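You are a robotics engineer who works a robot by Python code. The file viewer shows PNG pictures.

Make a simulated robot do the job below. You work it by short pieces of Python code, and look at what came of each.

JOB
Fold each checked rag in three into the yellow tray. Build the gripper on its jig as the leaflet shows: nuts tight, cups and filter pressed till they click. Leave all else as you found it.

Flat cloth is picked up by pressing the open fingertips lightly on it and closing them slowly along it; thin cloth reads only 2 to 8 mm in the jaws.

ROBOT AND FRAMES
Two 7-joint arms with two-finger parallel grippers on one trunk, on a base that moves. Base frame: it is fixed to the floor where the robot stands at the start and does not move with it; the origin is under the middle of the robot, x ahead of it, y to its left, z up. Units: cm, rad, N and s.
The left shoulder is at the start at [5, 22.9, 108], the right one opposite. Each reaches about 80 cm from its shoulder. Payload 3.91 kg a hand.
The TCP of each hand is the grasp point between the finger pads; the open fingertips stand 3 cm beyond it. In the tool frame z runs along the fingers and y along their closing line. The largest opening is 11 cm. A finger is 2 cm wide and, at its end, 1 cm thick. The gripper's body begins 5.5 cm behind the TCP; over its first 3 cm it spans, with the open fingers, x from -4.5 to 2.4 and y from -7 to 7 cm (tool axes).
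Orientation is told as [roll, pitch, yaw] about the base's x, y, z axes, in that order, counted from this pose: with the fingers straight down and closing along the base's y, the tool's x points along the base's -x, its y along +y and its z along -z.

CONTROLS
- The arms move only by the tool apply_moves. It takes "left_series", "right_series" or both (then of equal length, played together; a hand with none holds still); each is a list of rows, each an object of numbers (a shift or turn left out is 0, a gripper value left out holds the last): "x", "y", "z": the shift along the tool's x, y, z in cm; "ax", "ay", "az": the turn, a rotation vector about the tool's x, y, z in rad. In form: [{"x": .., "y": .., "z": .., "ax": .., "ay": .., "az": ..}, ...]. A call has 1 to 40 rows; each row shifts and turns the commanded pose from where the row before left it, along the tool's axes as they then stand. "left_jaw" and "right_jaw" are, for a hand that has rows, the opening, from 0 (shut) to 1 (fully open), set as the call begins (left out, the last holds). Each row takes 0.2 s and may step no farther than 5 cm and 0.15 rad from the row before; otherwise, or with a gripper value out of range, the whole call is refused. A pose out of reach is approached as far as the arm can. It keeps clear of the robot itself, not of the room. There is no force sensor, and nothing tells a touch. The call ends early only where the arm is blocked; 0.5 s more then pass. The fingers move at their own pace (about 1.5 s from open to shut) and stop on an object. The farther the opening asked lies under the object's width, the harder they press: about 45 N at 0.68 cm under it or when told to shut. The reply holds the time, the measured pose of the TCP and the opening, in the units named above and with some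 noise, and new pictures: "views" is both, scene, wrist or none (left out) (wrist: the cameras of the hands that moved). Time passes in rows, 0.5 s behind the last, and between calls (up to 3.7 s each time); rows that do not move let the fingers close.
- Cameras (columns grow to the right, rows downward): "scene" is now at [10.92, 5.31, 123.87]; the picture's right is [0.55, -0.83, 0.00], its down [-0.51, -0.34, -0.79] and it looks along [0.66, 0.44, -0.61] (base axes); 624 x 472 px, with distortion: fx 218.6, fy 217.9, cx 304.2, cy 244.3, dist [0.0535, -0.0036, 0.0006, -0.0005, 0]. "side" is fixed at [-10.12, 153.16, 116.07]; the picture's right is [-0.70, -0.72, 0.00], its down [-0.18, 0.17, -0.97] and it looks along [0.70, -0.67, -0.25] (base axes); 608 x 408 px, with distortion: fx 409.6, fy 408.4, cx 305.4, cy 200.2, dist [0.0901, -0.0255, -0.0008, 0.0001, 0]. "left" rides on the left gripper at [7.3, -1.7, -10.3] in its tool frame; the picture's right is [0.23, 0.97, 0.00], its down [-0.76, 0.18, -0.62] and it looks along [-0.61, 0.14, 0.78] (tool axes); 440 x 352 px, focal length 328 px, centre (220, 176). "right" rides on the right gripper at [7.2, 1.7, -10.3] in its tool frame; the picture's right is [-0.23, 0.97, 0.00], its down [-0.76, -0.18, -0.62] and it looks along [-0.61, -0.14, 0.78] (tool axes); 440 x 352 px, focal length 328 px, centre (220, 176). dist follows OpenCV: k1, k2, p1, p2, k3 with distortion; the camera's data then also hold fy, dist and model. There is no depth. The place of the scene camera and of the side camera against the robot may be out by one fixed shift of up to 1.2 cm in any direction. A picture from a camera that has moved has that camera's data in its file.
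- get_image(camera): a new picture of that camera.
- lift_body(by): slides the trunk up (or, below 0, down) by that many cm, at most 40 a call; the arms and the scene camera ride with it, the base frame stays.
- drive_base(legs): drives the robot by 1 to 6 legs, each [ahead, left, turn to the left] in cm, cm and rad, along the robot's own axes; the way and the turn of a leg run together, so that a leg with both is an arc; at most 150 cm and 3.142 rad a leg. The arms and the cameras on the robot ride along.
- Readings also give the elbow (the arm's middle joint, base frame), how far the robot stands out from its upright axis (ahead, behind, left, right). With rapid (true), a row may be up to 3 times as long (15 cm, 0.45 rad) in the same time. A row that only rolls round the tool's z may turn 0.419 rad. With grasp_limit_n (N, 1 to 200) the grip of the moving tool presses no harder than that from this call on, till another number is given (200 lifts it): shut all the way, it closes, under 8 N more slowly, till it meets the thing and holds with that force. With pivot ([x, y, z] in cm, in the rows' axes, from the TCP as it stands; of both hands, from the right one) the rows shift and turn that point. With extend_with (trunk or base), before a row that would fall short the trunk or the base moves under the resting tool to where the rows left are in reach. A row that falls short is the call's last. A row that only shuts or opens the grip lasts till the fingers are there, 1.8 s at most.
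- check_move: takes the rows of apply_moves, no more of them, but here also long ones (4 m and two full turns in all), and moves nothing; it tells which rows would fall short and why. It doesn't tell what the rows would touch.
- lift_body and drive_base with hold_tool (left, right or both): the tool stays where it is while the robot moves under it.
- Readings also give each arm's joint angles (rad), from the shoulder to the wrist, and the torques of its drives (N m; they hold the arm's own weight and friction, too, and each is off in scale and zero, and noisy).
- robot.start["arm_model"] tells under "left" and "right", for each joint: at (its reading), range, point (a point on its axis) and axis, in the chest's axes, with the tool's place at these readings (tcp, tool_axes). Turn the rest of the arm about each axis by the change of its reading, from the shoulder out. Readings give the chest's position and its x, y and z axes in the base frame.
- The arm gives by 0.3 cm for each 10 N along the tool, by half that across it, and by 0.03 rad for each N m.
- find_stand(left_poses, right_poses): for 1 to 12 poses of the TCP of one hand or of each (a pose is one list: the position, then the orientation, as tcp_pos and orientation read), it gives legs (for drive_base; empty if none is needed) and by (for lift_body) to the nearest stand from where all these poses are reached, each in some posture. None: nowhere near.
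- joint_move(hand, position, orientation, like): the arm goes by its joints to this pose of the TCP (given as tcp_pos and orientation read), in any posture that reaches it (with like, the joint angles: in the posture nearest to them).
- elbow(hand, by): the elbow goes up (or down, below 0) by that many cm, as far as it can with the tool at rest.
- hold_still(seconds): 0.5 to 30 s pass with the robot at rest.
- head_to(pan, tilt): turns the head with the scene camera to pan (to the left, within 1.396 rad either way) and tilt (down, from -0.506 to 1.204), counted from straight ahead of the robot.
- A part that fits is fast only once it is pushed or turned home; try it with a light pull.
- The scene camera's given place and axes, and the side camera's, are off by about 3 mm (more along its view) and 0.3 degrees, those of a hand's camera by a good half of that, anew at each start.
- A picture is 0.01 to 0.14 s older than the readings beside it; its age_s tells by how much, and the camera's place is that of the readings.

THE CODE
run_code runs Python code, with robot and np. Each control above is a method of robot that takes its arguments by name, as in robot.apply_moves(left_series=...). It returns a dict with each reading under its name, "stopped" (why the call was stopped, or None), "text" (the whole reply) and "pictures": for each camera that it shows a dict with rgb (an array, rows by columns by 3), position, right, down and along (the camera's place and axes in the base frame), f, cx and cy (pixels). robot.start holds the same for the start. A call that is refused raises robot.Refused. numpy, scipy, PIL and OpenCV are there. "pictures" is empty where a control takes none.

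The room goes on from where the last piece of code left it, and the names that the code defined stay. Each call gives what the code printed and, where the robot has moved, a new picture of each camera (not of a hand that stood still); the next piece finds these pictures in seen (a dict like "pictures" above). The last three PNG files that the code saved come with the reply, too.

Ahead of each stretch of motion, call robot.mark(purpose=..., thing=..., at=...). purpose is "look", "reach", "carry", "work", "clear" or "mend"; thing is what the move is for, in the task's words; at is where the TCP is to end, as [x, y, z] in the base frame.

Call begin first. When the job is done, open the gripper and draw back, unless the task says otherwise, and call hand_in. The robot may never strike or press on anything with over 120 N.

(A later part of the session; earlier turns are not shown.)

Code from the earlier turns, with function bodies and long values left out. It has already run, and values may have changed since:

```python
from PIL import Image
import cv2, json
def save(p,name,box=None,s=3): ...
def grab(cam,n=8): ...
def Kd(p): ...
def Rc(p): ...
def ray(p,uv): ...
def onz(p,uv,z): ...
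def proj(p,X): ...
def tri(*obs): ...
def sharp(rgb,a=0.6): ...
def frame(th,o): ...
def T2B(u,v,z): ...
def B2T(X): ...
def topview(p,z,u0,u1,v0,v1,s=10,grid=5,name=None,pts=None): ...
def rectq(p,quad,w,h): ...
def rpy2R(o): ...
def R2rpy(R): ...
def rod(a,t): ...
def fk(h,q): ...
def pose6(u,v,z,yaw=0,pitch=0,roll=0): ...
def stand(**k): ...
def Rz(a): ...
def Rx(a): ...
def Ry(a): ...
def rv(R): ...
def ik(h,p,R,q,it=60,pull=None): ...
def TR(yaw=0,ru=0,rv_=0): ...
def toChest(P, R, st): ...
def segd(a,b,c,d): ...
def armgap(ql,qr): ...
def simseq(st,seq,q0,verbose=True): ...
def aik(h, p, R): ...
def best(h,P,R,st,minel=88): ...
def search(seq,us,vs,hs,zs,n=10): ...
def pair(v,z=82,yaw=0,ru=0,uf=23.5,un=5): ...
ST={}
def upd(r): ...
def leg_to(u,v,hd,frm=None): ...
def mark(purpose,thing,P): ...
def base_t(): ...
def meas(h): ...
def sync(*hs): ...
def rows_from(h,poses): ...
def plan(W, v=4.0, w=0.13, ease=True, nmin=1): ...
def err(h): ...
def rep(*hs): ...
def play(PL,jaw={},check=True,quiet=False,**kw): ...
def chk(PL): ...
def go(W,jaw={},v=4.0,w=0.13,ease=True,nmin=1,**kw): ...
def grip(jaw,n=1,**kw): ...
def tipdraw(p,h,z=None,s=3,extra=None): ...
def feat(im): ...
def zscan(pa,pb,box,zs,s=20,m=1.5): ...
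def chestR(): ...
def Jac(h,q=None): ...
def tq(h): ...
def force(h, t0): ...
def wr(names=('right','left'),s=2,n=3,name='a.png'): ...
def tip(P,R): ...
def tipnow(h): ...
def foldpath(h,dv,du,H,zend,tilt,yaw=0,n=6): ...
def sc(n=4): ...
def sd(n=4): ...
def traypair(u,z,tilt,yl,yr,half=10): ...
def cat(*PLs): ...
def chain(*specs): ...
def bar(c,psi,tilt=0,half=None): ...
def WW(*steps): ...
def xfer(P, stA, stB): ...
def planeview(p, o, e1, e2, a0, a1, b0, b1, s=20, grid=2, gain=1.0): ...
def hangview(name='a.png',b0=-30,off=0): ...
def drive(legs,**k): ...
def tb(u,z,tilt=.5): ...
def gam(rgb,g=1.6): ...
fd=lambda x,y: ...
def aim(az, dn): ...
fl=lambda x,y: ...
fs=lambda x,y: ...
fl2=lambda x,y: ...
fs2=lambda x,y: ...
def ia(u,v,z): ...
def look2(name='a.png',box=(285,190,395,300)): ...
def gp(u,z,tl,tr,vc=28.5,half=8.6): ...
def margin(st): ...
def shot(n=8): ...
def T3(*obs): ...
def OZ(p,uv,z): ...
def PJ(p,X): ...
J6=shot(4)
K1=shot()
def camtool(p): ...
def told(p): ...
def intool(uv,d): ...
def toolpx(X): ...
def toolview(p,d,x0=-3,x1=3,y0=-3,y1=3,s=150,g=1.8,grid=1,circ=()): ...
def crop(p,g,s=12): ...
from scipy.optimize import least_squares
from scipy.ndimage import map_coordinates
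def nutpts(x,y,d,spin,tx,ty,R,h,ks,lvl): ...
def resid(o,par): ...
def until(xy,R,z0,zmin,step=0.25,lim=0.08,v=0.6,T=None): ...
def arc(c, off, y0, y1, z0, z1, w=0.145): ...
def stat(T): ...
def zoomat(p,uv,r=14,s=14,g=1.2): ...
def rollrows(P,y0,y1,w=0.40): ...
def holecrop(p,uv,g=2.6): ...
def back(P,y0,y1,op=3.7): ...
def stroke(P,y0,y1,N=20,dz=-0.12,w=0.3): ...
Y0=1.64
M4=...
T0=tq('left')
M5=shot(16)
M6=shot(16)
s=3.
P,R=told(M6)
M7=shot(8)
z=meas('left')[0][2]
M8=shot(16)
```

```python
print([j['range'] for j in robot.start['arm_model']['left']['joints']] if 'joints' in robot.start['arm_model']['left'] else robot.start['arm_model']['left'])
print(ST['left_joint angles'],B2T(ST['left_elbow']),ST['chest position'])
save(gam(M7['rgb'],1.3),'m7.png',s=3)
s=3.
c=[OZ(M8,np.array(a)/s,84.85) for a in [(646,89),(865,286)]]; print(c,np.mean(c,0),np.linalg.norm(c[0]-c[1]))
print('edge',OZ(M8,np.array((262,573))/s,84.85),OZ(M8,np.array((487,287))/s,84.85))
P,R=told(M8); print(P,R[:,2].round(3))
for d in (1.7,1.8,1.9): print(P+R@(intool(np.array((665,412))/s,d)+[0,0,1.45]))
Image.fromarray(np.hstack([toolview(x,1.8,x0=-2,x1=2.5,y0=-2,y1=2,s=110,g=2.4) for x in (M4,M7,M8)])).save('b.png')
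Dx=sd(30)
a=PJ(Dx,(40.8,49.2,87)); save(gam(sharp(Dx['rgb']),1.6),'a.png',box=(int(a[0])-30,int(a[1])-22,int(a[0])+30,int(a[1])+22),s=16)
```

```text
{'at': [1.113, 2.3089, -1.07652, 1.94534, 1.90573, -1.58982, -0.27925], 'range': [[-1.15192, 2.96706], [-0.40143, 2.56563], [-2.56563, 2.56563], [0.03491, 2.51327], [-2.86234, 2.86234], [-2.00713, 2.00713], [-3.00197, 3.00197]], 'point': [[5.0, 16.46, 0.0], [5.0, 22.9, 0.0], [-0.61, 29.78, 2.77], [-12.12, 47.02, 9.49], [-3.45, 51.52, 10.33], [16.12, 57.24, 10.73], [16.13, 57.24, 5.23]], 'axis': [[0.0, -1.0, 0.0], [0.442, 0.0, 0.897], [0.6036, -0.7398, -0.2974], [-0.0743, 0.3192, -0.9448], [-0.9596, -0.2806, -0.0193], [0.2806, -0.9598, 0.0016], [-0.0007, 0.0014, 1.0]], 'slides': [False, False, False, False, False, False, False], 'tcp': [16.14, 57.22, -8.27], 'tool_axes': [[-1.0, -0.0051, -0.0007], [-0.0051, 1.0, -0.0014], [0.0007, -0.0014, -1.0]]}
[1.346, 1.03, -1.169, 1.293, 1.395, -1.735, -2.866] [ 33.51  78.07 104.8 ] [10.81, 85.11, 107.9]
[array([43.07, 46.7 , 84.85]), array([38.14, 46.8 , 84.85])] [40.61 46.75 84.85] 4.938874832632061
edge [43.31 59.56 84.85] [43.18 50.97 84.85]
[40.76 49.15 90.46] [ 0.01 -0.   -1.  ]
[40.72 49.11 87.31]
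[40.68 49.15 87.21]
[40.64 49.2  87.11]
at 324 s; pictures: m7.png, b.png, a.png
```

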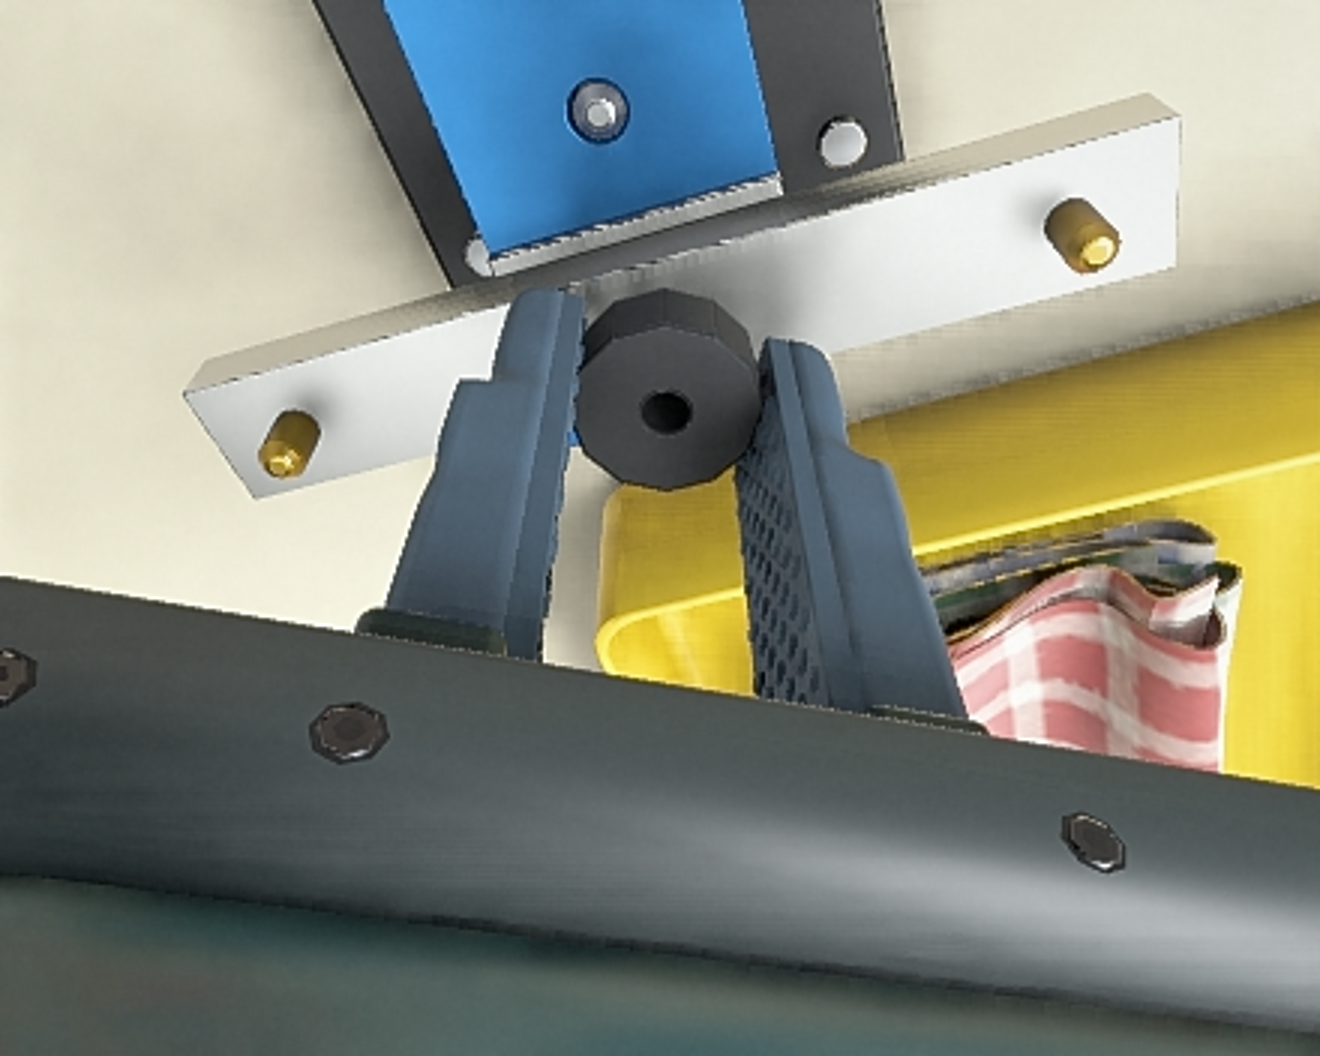

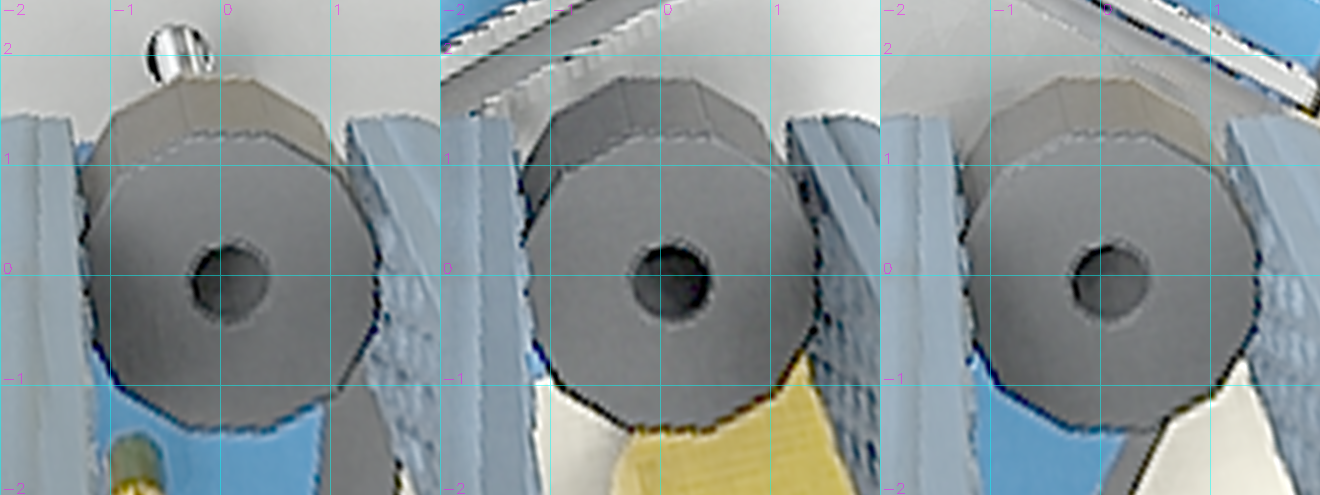

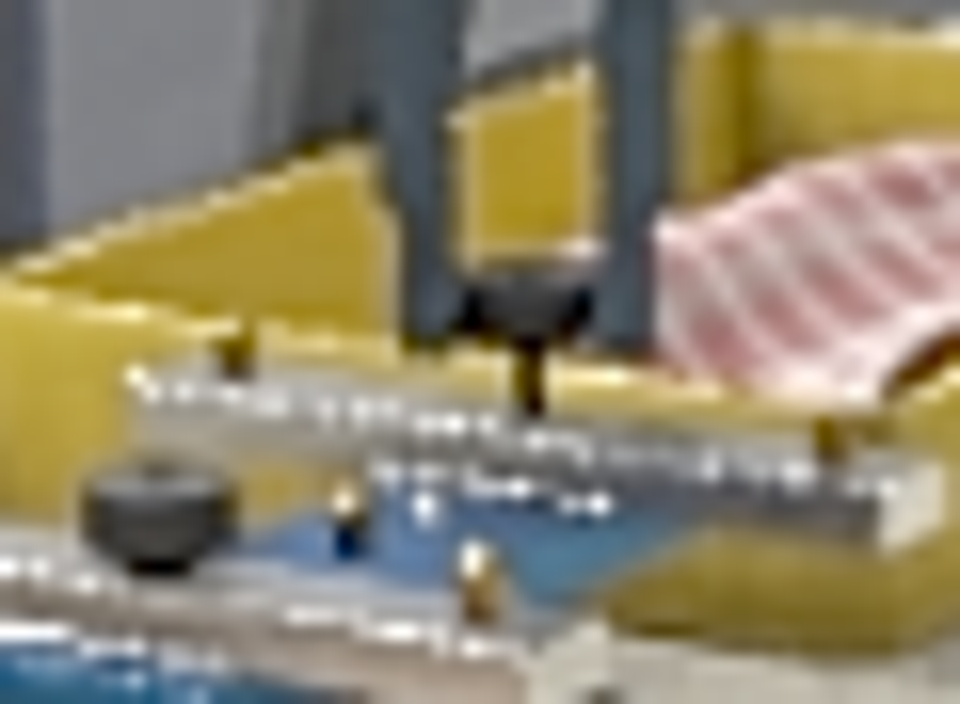

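```python
go({'left':[((40.87,49.27,90.85),TR(-4.25))]},v=0.4,quiet=True); stat(T0)
M9=shot(16); save(gam(M9['rgb'],1.3),'m9.png',s=3)
D9=sd(30)
a=PJ(D9,(40.8,49.2,87)); bx=(int(a[0])-30,int(a[1])-22,int(a[0])+30,int(a[1])+22)
save(gam(sharp(D9['rgb']),1.6),'a.png',box=bx,s=16)
```

```text
meas [40.87 49.31 91.01] err [-0.    0.04  0.16] [ 1. -7. -7.] F [ 0.13  1.38 -0.98] w 2.61 q7 -2.864 t7 0.0
at 326 s; pictures: scene, left, side, m9.png, a.png
```

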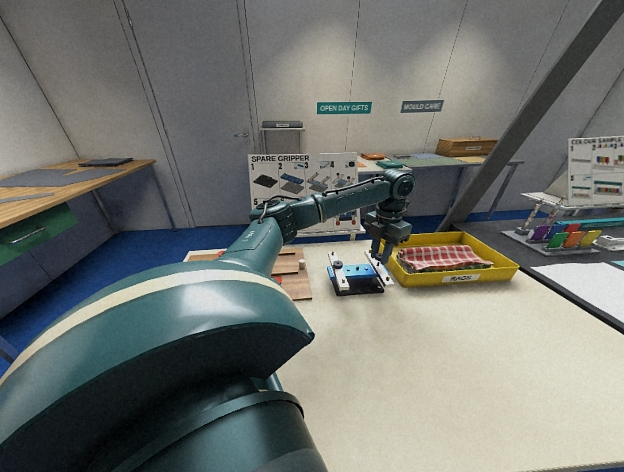

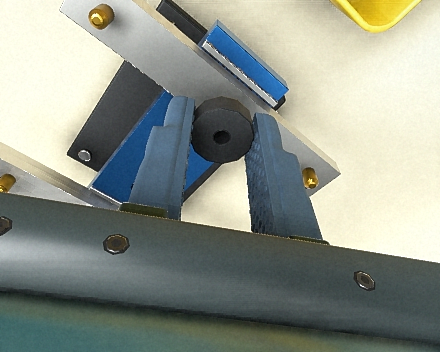

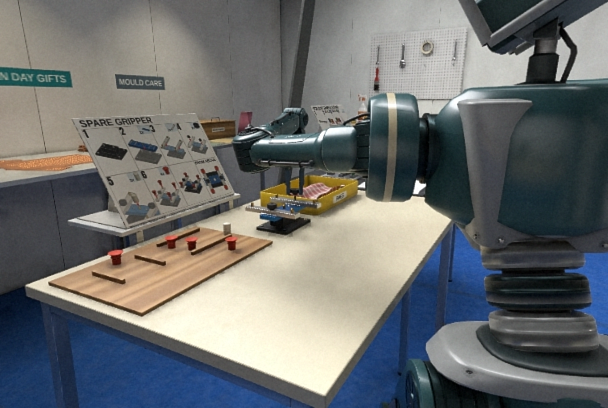

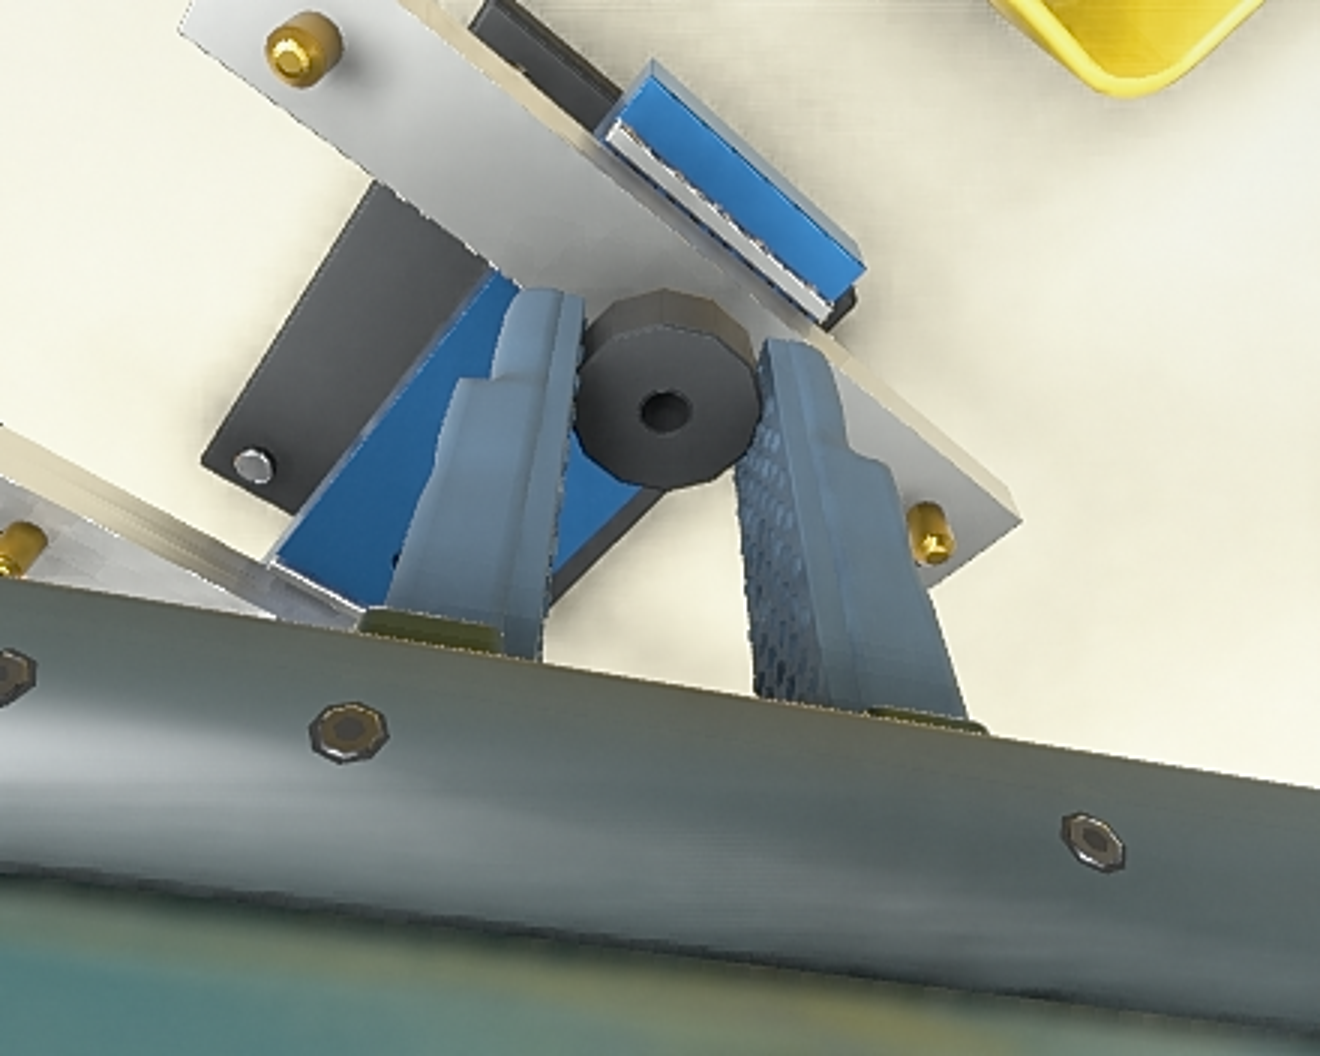

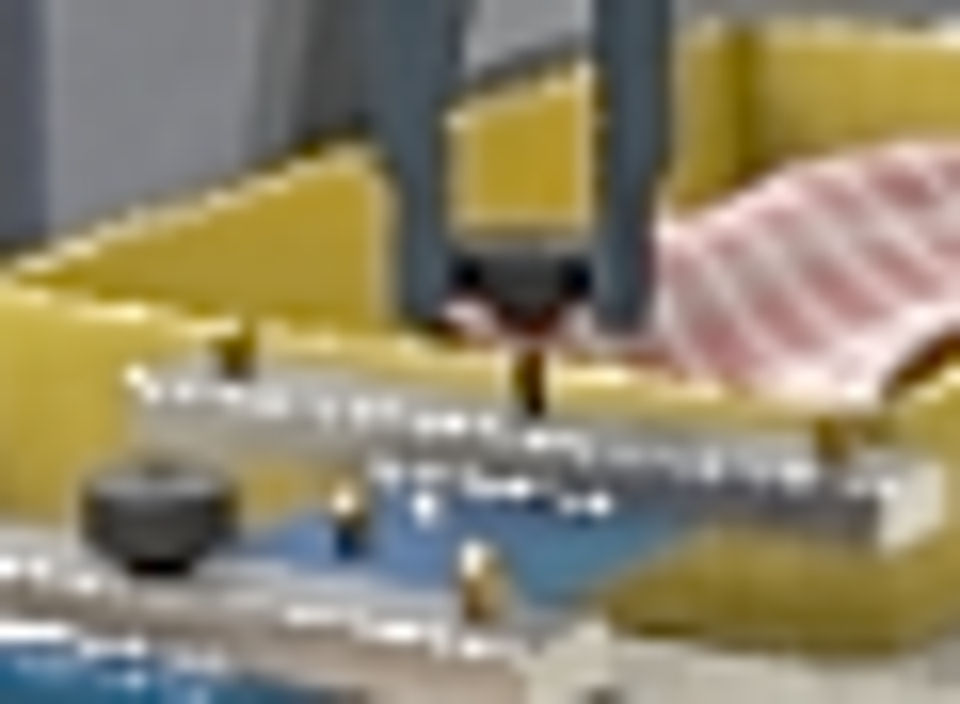

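```python
def edgefit(p,segs,par0,model,half=3.0,n=30,iters=4,verbose=False):
    # segs: function par -> list of 3D segments (table frame); finds the strongest colour edge near each sample
    img=cv2.GaussianBlur(np.asarray(p['rgb'],np.float32),(0,0),0.6); par=np.array(par0,float)
    for it in range(iters):
        pts=[];idx=[]
        for k,(A,B) in enumerate(model(par)):
            for t in np.linspace(0,1,n):
                X=A+(B-A)*t; uv=PJ(p,X); d=PJ(p,X+(B-A)*1e-3)-uv; d/=np.linalg.norm(d); nn=np.array([-d[1],d[0]])
                if not(4<uv[0]<436 and 4<uv[1]<348) or not segs(uv): continue
                o=np.arange(-half,half+.01,.1); q=uv[None]+o[:,None]*nn-.5
                c=np.stack([map_coordinates(img[...,j],[q[:,1],q[:,0]],order=3,mode='nearest',prefilter=False) for j in range(3)],1)
                g=np.abs(np.gradient(c[:,2]-c[:,0])); i=np.argmax(g)
                if 0<i<len(o)-1 and g[i]>1.2: pts.append((uv+o[i]*nn,nn)); idx.append((k,t))
        def res(z):
            M=model(z); return np.array([(PJ(p,M[k][0]+(M[k][1]-M[k][0])*t)-u)@nn for (u,nn),(k,t) in zip(pts,idx)])
        f=least_squares(res,par,loss='soft_l1',f_scale=.3); par=f.x
    return par,len(pts),np.median(np.abs(f.fun)),pts
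s=3.
hb=OZ(M7,np.array((598,110))/s,84.85); print('M7 hB',hb,'stud',hb+[-0.024*3.3,-3.3,0])
print('M7 bar',np.mean([OZ(M7,np.array(a)/s,86.1) for a in [(184,394),(256,498),(1175,265),(1180,117)]],0))
P,R=told(M7); print([ (P+R@(intool(np.array((665,412))/s,d)+[0,0,1.45])).round(2).tolist() for d in (1.7,1.8,1.9)])
c=[OZ(M9,np.array(a)/s,84.85) for a in [(650,77),(868,268)]]; print('M9',np.mean(c,0)+[0.05,2.5,0]); P,R=told(M9); print([ (P+R@(intool(np.array((665,412))/s,d)+[0,0,1.45])).round(2).tolist() for d in (1.7,1.8,1.9)])
box=(185,92,260,172)
Image.fromarray(crop(M9,2.4)).save('b.png')
Image.fromarray(np.hstack([zoomat(J6,(772/3,140/3),r=26,s=11),zoomat(K1,(175/3,45/3),r=26,s=11)])).save('a.png')
```

```text
M7 hB [40.83 52.31 84.85] stud [40.75 49.01 84.85]
M7 bar [40.79 49.03 86.1 ]
[[40.9, 49.11, 87.3], [40.88, 49.05, 87.2], [40.86, 48.99, 87.1]]
M9 [40.65 49.23 84.85]
[[40.75, 49.18, 87.87], [40.71, 49.23, 87.77], [40.67, 49.28, 87.67]]
at 326 s; pictures: b.png, a.png
```

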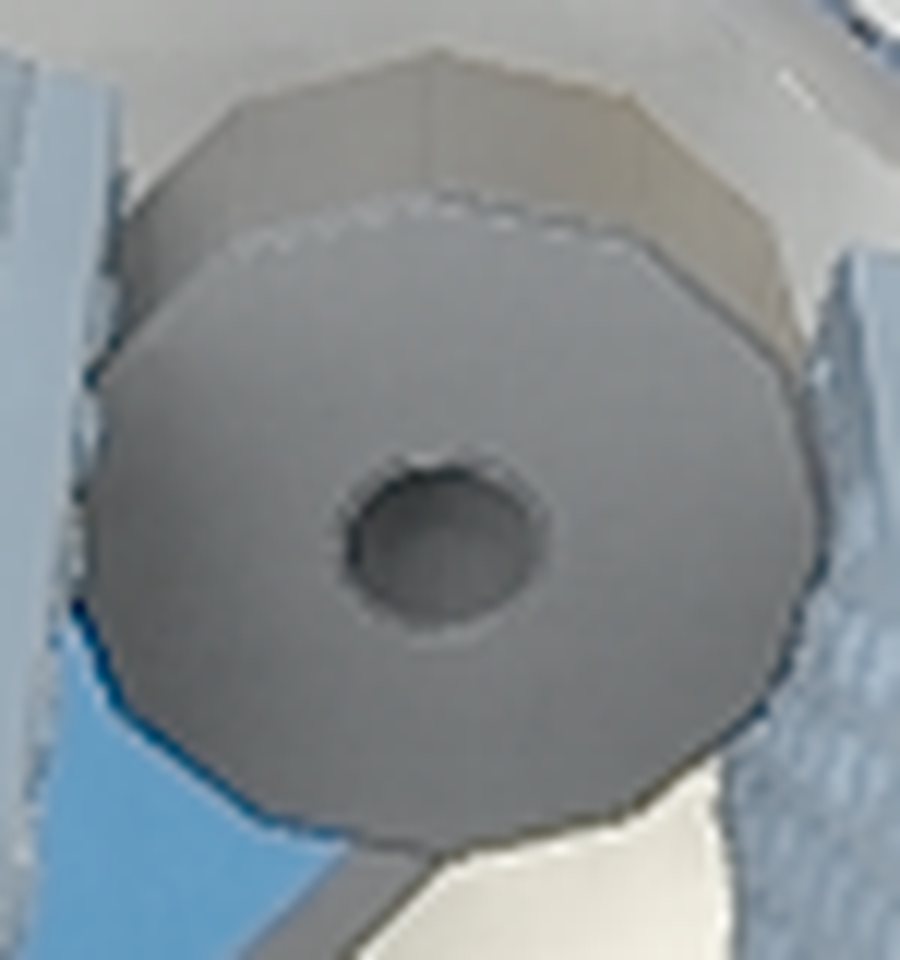

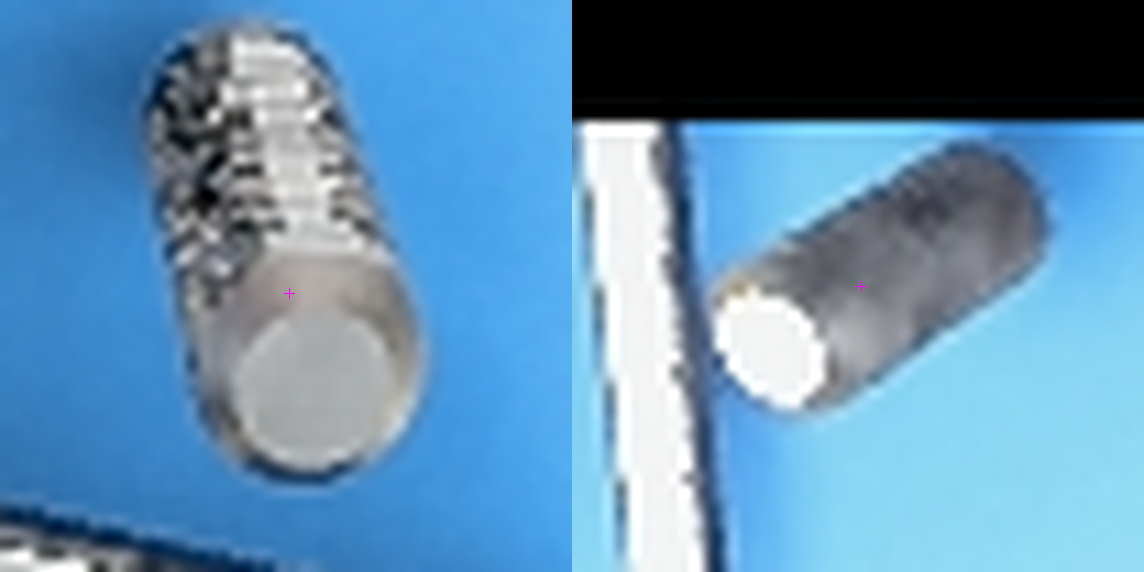

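```python
def edgepts(p,A,B,half=2.5,n=40,thr=3.0,ch=None,sign=0):
    img=cv2.GaussianBlur(np.asarray(p['rgb'],np.float32),(0,0),0.7)
    img=img.mean(2) if ch is None else img@np.array(ch,np.float32)
    A=np.array(A,float);B=np.array(B,float); d=(B-A)/np.linalg.norm(B-A); nn=np.array([-d[1],d[0]]); out=[]
    for t in np.linspace(0,1,n):
        uv=A+(B-A)*t; o=np.arange(-half,half+.01,.05); q=uv[None]+o[:,None]*nn-.5
        c=map_coordinates(img,[q[:,1],q[:,0]],order=3,mode='nearest'); g=np.abs(np.gradient(c,o)); i=np.argmax(g)
        if 0<i<len(o)-1 and g[i]>thr: out.append(uv+o[i]*nn)
    return np.array(out)
def blue(p,A,B): return edgepts(p,np.array(A)/3,np.array(B)/3,ch=(-1,0,1))
def dark(p,A,B): return edgepts(p,np.array(A)/3,np.array(B)/3)
# bar B nipples and bolts: use dark base edges; print where they fall at z=80.55
E={'M5':(M5,[((397,335),(361,585)),((735,590),(702,660)),((450,88),(550,115)),((661,667),(692,670))]),
   'M8':(M8,[((355,205),(192,468)),((195,485),(275,526)),((670,500),(560,612)),((505,5),(610,95))]),
   'M9':(M9,[((370,188),(206,452)),((210,470),(288,510)),((655,505),(560,603)),((510,3),(612,86))]),
   'M4':(M4,[((417,275),(379,535)),((732,535),(703,605)),((472,56),(562,84)),((660,610),(690,616))])}
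for k,(p,ss) in E.items():
    print(k,'cam',B2T(p['position']))
    for A,B in ss:
        e=dark(p,A,B)
        if len(e)<5: print('   few'); continue
        X=OZ(p,e,80.55); print('   ',len(e),X[:5].mean(0)[:2].round(3).tolist(),X[-5:].mean(0)[:2].round(3).tolist())
```

```text
M5 cam [ 42.92  42.1  100.82]
    40 [45.755, 54.131] [45.709, 61.214]
    40 [35.763, 58.997] [35.759, 61.578]
    40 [45.291, 48.142] [43.527, 48.138]
    40 [36.774, 62.306] [35.92, 62.31]
M8 cam [ 45.4   43.42 100.82]
    40 [45.729, 53.583] [45.693, 61.255]
    40 [45.259, 62.239] [43.311, 62.246]
    40 [35.755, 55.158] [35.739, 59.602]
    40 [45.266, 48.143] [43.054, 48.135]
M9 cam [ 45.42  43.44 101.36]
    40 [45.708, 53.435] [45.654, 61.198]
    40 [45.195, 62.214] [43.258, 62.215]
    40 [35.721, 55.956] [35.699, 59.946]
    39 [45.166, 48.138] [43.077, 48.128]
M4 cam [ 42.95  42.1  102.95]
    40 [45.739, 53.722] [45.688, 61.252]
    40 [35.738, 58.891] [35.736, 61.472]
    40 [45.207, 48.134] [43.463, 48.129]
    40 [36.831, 62.284] [35.953, 62.283]
at 326 s; pictures: none, as the robot has not moved
```

```python
def wob(c,y0,y1,z0,z1,r0,r1,loops,ph=0,w=0.145):
    PL=arc(c,(0,0),y0,y1,z0,z1,w)['left']; n=len(PL); out=[]
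    for i,(P,R) in enumerate(PL):
        f=(i+1)/n; r=r0+(r1-r0)*f; a=ph+2*np.pi*loops*f
        out.append((P+r*np.array([np.cos(a),np.sin(a),0]),R))
    return {'left':out}
mark('mend','second nut',(40.85,49.27,89.95))
CB=(40.84,49.25)
go({'left':[((*CB,90.1),TR(-4.25))]},v=0.5,quiet=True); stat(T0)
yy=-4.25
if meas('left')[0][2]>90.33:
    play(wob(CB,-4.25,-2.2,90.05,90.0,0.05,0.18,2),quiet=True); stat(T0); yy=-2.2
M10=shot(12); save(gam(M10['rgb'],1.3),'m10.png',s=2)
```

```text
meas [40.84 49.28 90.46] err [-0.    0.03  0.36] [ 0. -8. -7.] F [-0.27  2.13  4.77] w 2.61 q7 -2.864 t7 0.03
meas [40.95 49.14 90.22] err [-0.07 -0.11  0.22] [-1. -4. -3.] F [-2.32 -1.17 -0.12] w 2.61 q7 -0.822 t7 0.07
at 330 s; pictures: scene, left, side, m10.png
```

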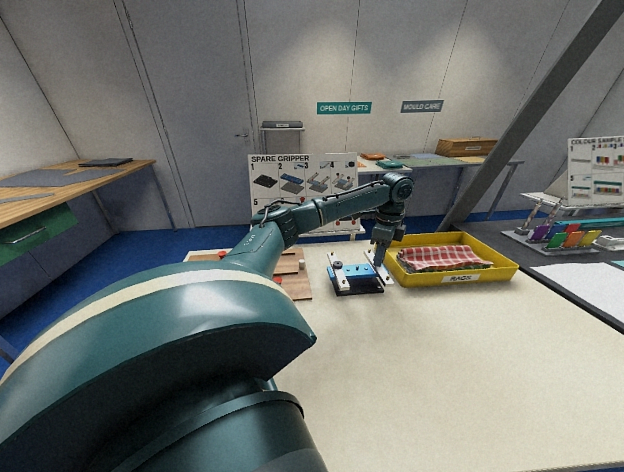

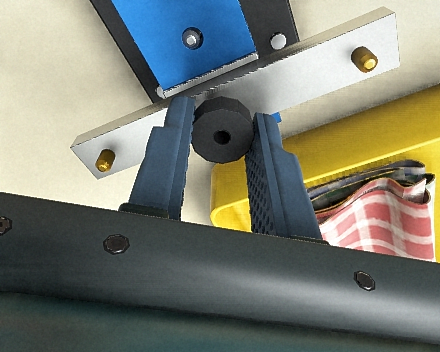

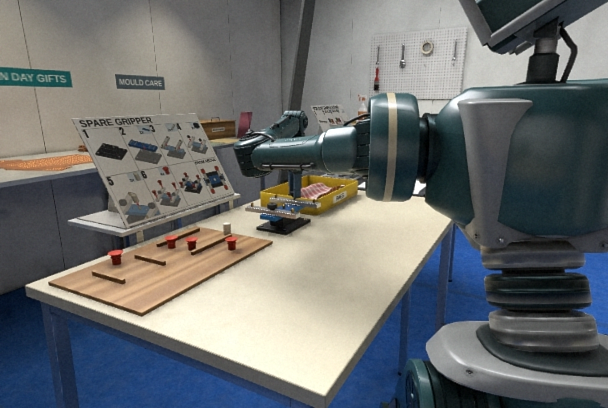

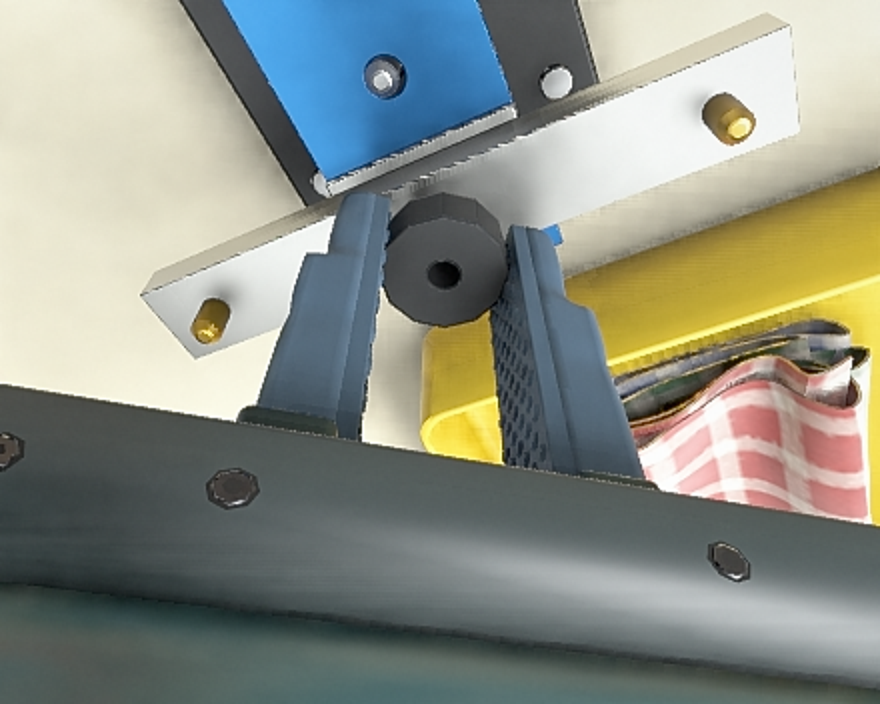

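```python
mark('work','second nut',(40.9,49.22,89.5))
CB=(40.88,49.22)
go({'left':[((*CB,89.55),TR(-2.2))]},v=0.4,quiet=True); stat(T0)
M11=shot(16)
Image.fromarray(np.hstack([holecrop(M8,(221.5,137.3)),holecrop(M11,(221.5,137.3))])).save('a.png')
if meas('left')[0][2]<90.12 and err('left')[0][2]>0.25:
    play(arc(CB,(0,0),-2.2,-4.25,89.55,89.5),quiet=True); stat(T0)
    M12=shot(16); save(gam(M12['rgb'],1.3),'m12.png',s=2)
```

```text
meas [40.86 49.19 89.69] err [-0.02 -0.03  0.14] [ 1. -6. -3.] F [ 0.29 -1.55 -0.95] w 2.57 q7 -0.819 t7 -0.02
at 331 s; pictures: scene, left, side, a.png
```

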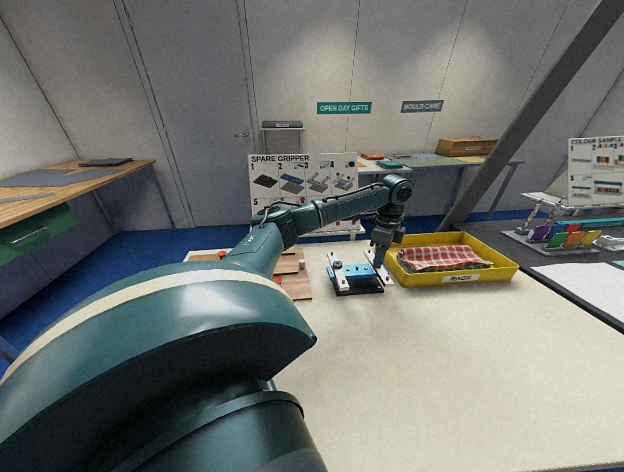

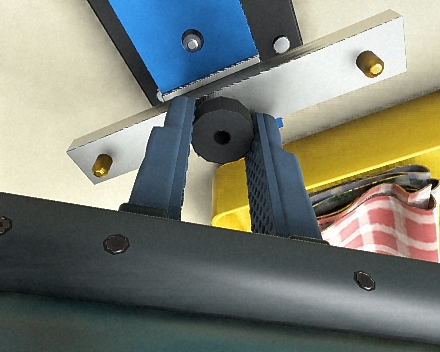

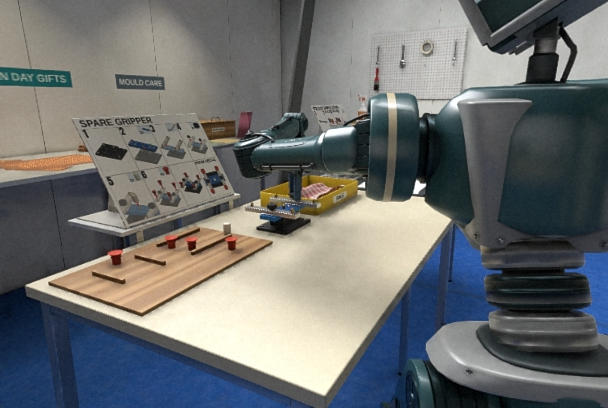

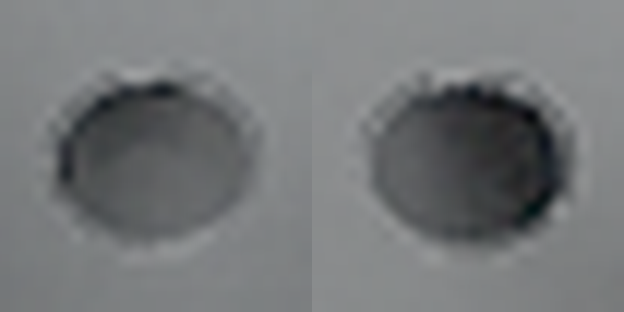

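```python
save(gam(M11['rgb'],1.3),'m11.png',s=3)
D9=sd(30); save(gam(sharp(D9['rgb']),1.6),'a.png',box=bx,s=16)
Image.fromarray(np.hstack([toolview(x,1.8,x0=-2,x1=2.5,y0=-2,y1=2,s=140,g=2.4) for x in (M7,M11)])).save('b.png')
print(told(M11)[0])
```

```text
[40.8  49.1  89.68]
at 331 s; pictures: m11.png, a.png, b.png
```

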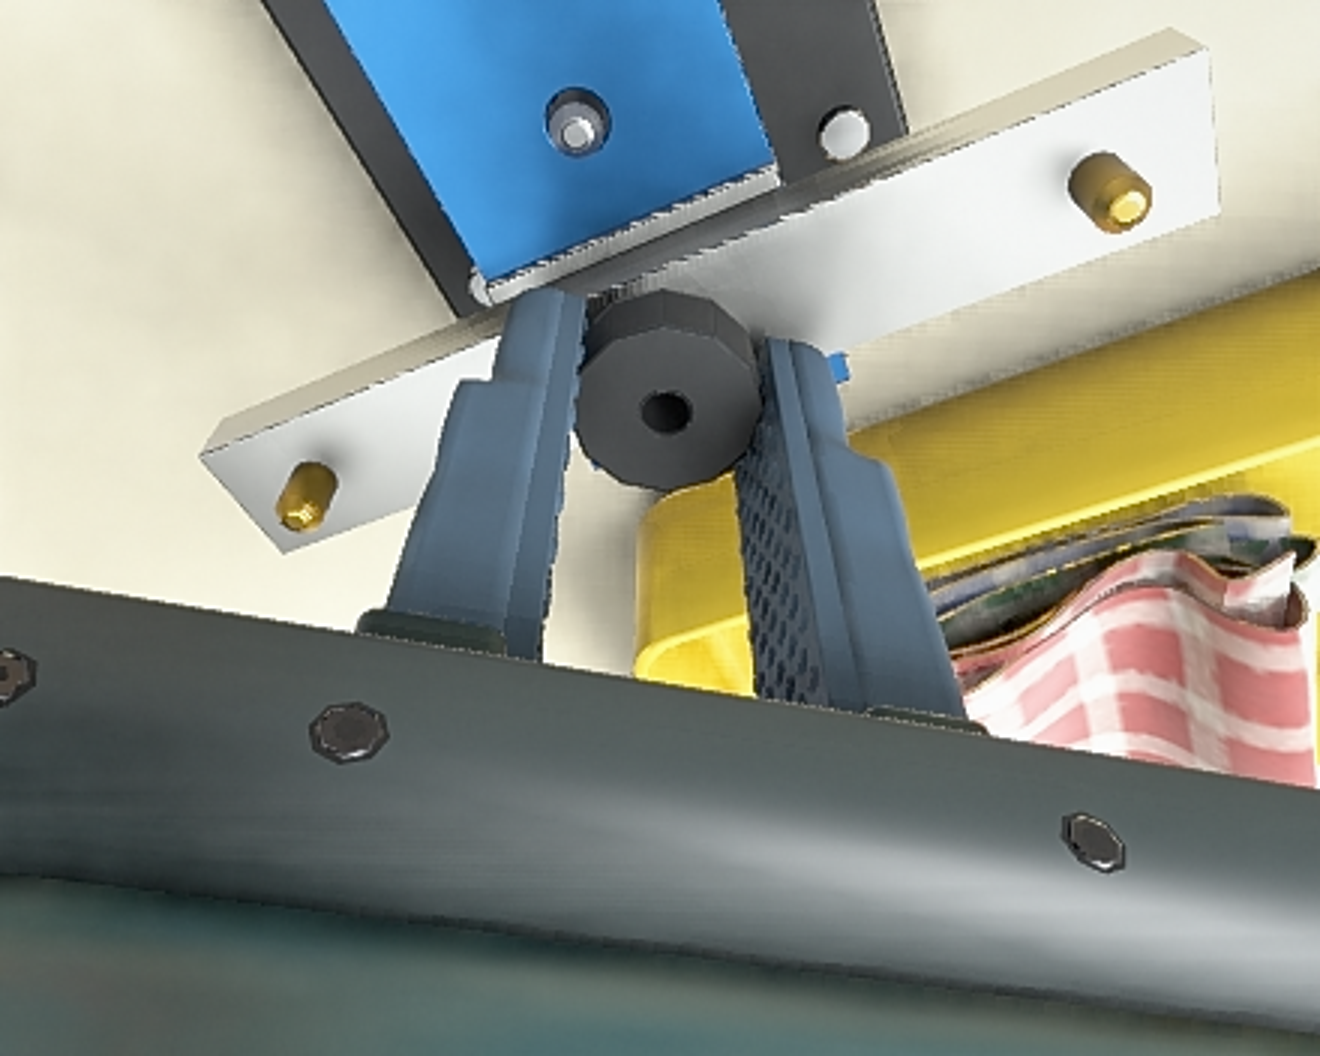

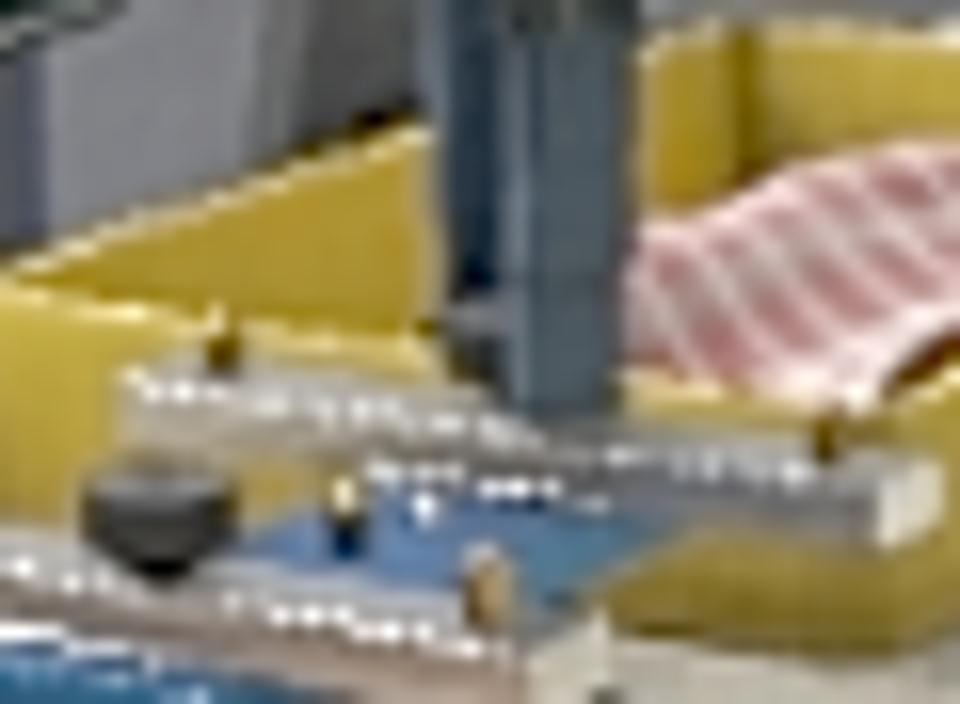

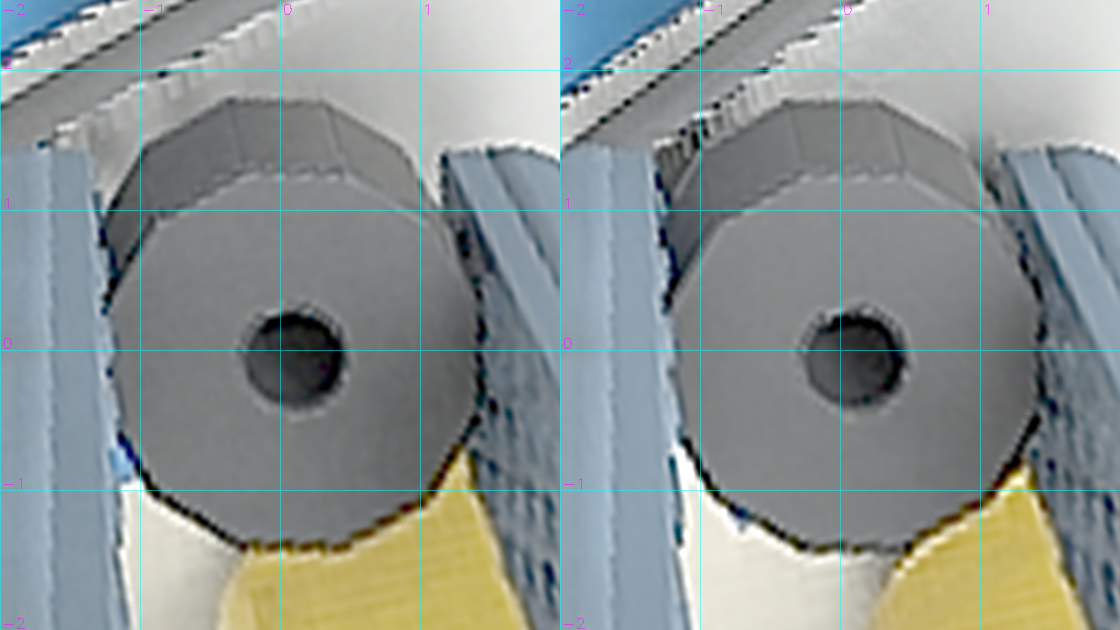

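```python
s=3.
c=[OZ(M11,np.array(a)/s,86.1) for a in [(200,456),(284,552),(1221,214),(1209,50)]]; print(np.mean(c,0),np.linalg.norm(c[0]-c[3]),np.linalg.norm(c[1]-c[2]))
c=[OZ(M7,np.array(a)/s,86.1) for a in [(184,394),(256,498),(1175,265),(1180,117)]]; print(np.mean(c,0),np.linalg.norm(c[0]-c[3]),np.linalg.norm(c[1]-c[2]))
go({'left':[((*CB,89.25),TR(-2.2))]},v=0.4,quiet=True); stat(T0)
M12=shot(16)
Image.fromarray(np.hstack([holecrop(M11,(221.5,137.3)),holecrop(M12,(221.5,137.3))])).save('a.png')
```

```text
[40.96 49.11 86.1 ] 16.294748103473456 16.284572971331965
[40.79 49.03 86.1 ] 16.25883195350573 16.264531200454787
meas [40.87 49.19 89.68] err [-0.01 -0.03  0.43] [ 0. -3. -5.] F [ 0.53 -1.71  3.96] w 2.57 q7 -0.822 t7 -0.02
at 332 s; pictures: scene, side, a.png
```

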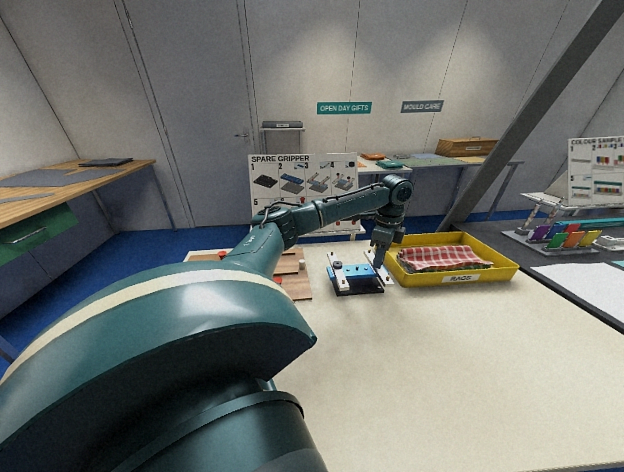

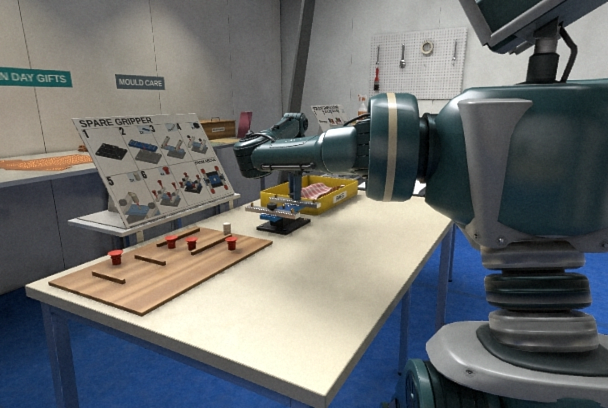

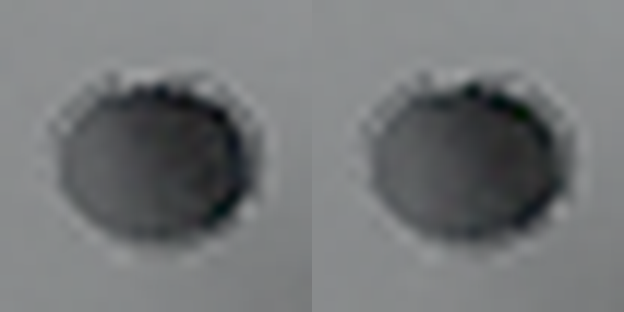

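```python
play(arc(CB,(0,0),-2.2,-4.25,89.25,89.22),quiet=True); stat(T0)
M13=shot(12)
Pb=np.array([40.88,49.22,89.55])
back(Pb,-4.25,1.51)
M14=shot(16); save(gam(M14['rgb'],1.3),'m14.png',s=2)
Image.fromarray(np.hstack([toolview(x,1.9,x0=-2,x1=2.5,y0=-2,y1=2,s=140,g=2.4) for x in (M13,M14)])).save('b.png')
```

```text
meas [40.93 49.39 89.61] err [0.05 0.17 0.39] [ 0.  0. -5.] F [0.35 4.56 4.45] w 2.57 q7 -2.869 t7 -0.05
meas [40.86 49.22 89.8 ] err [-0.02  0.    0.25] [ 4. -5. -2.] F [-0.33  0.48 -0.62] w 3.7 q7 2.873 t7 0.0
at 340 s; pictures: scene, left, side, m14.png, b.png
```

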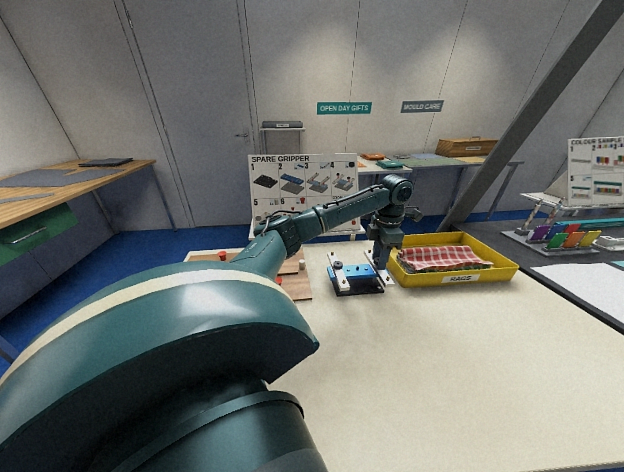

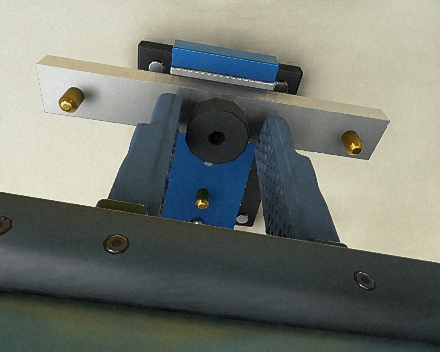

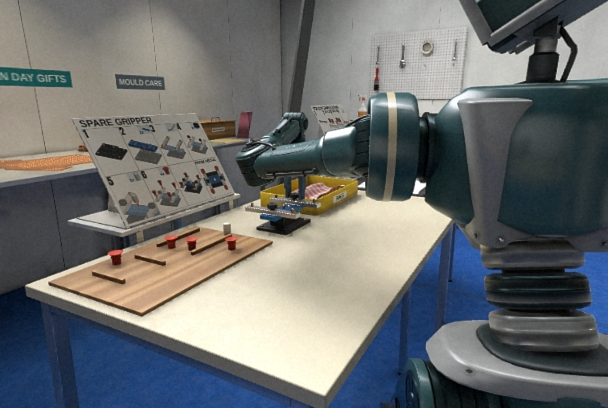

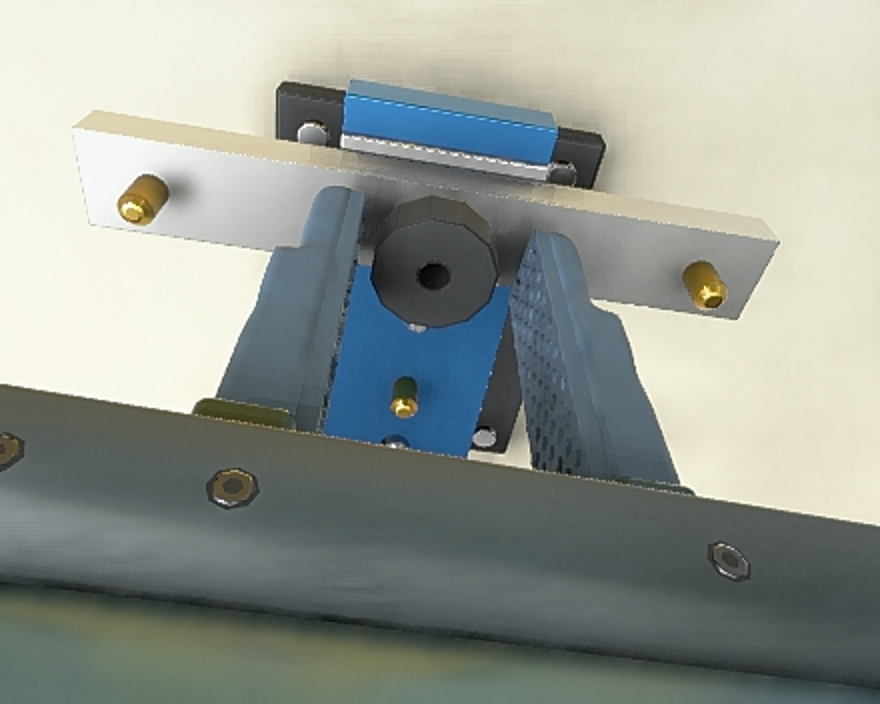

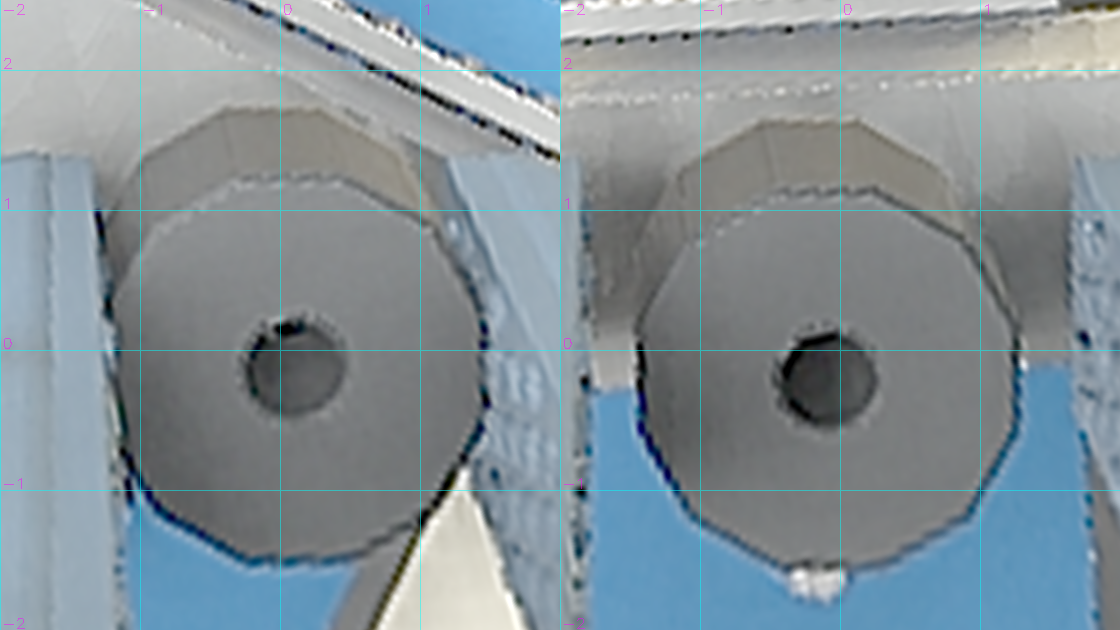

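```python
Pb=np.array([40.96,49.28,89.5])
def stroke(P,y0,y1,N=20,dz=-0.15,w=0.33):
    play({'left':[(np.array(P,float),TR(y0))]*3},{'left':1.5},grasp_limit_n=N,quiet=True); stat(T0)
    P1_=np.array(P)+[0,0,dz]
    PL={'left':[(P1_,TR(y0-0.13))]+rollrows(P1_,y0-0.13,y1,w)['left']}
    play(PL,quiet=True); stat(T0)
ims=[]
for i in range(2):
    if i: back(Pb,-4.25,1.51)
    stroke(Pb,1.51,-4.25)
    p=shot(12); ims.append(toolview(p,1.9,x0=-2,x1=2.5,y0=-2,y1=2,s=110,g=2.4)); Pb[2]-=0.09
    if abs(tq('left')[6])>0.1: break
Image.fromarray(np.hstack(ims)).save('b.png')
```

```text
meas [40.96 49.24 89.69] err [ 0.   -0.04  0.19] [ 4. -5. -2.] F [-0.4   0.24 -1.03] w 2.71 q7 2.869 t7 -0.02
meas [40.99 49.23 89.56] err [ 0.03 -0.05  0.21] [-3.  1. -2.] F [-0.1   1.86  0.67] w 2.71 q7 -2.868 t7 0.04
meas [40.94 49.28 89.64] err [-0.02  0.    0.23] [ 3. -5. -6.] F [-0.81 -0.25 -0.44] w 3.7 q7 2.869 t7 -0.02
meas [41.   49.29 89.64] err [0.04 0.01 0.23] [ 3. -5. -4.] F [ 0.1  -0.13 -0.44] w 2.64 q7 2.869 t7 0.03
meas [40.97 49.32 89.5 ] err [0.01 0.04 0.24] [ 0.  0. -7.] F [0.52 1.41 0.28] w 2.61 q7 -2.871 t7 -0.05
at 355 s; pictures: scene, left, side, b.png
```

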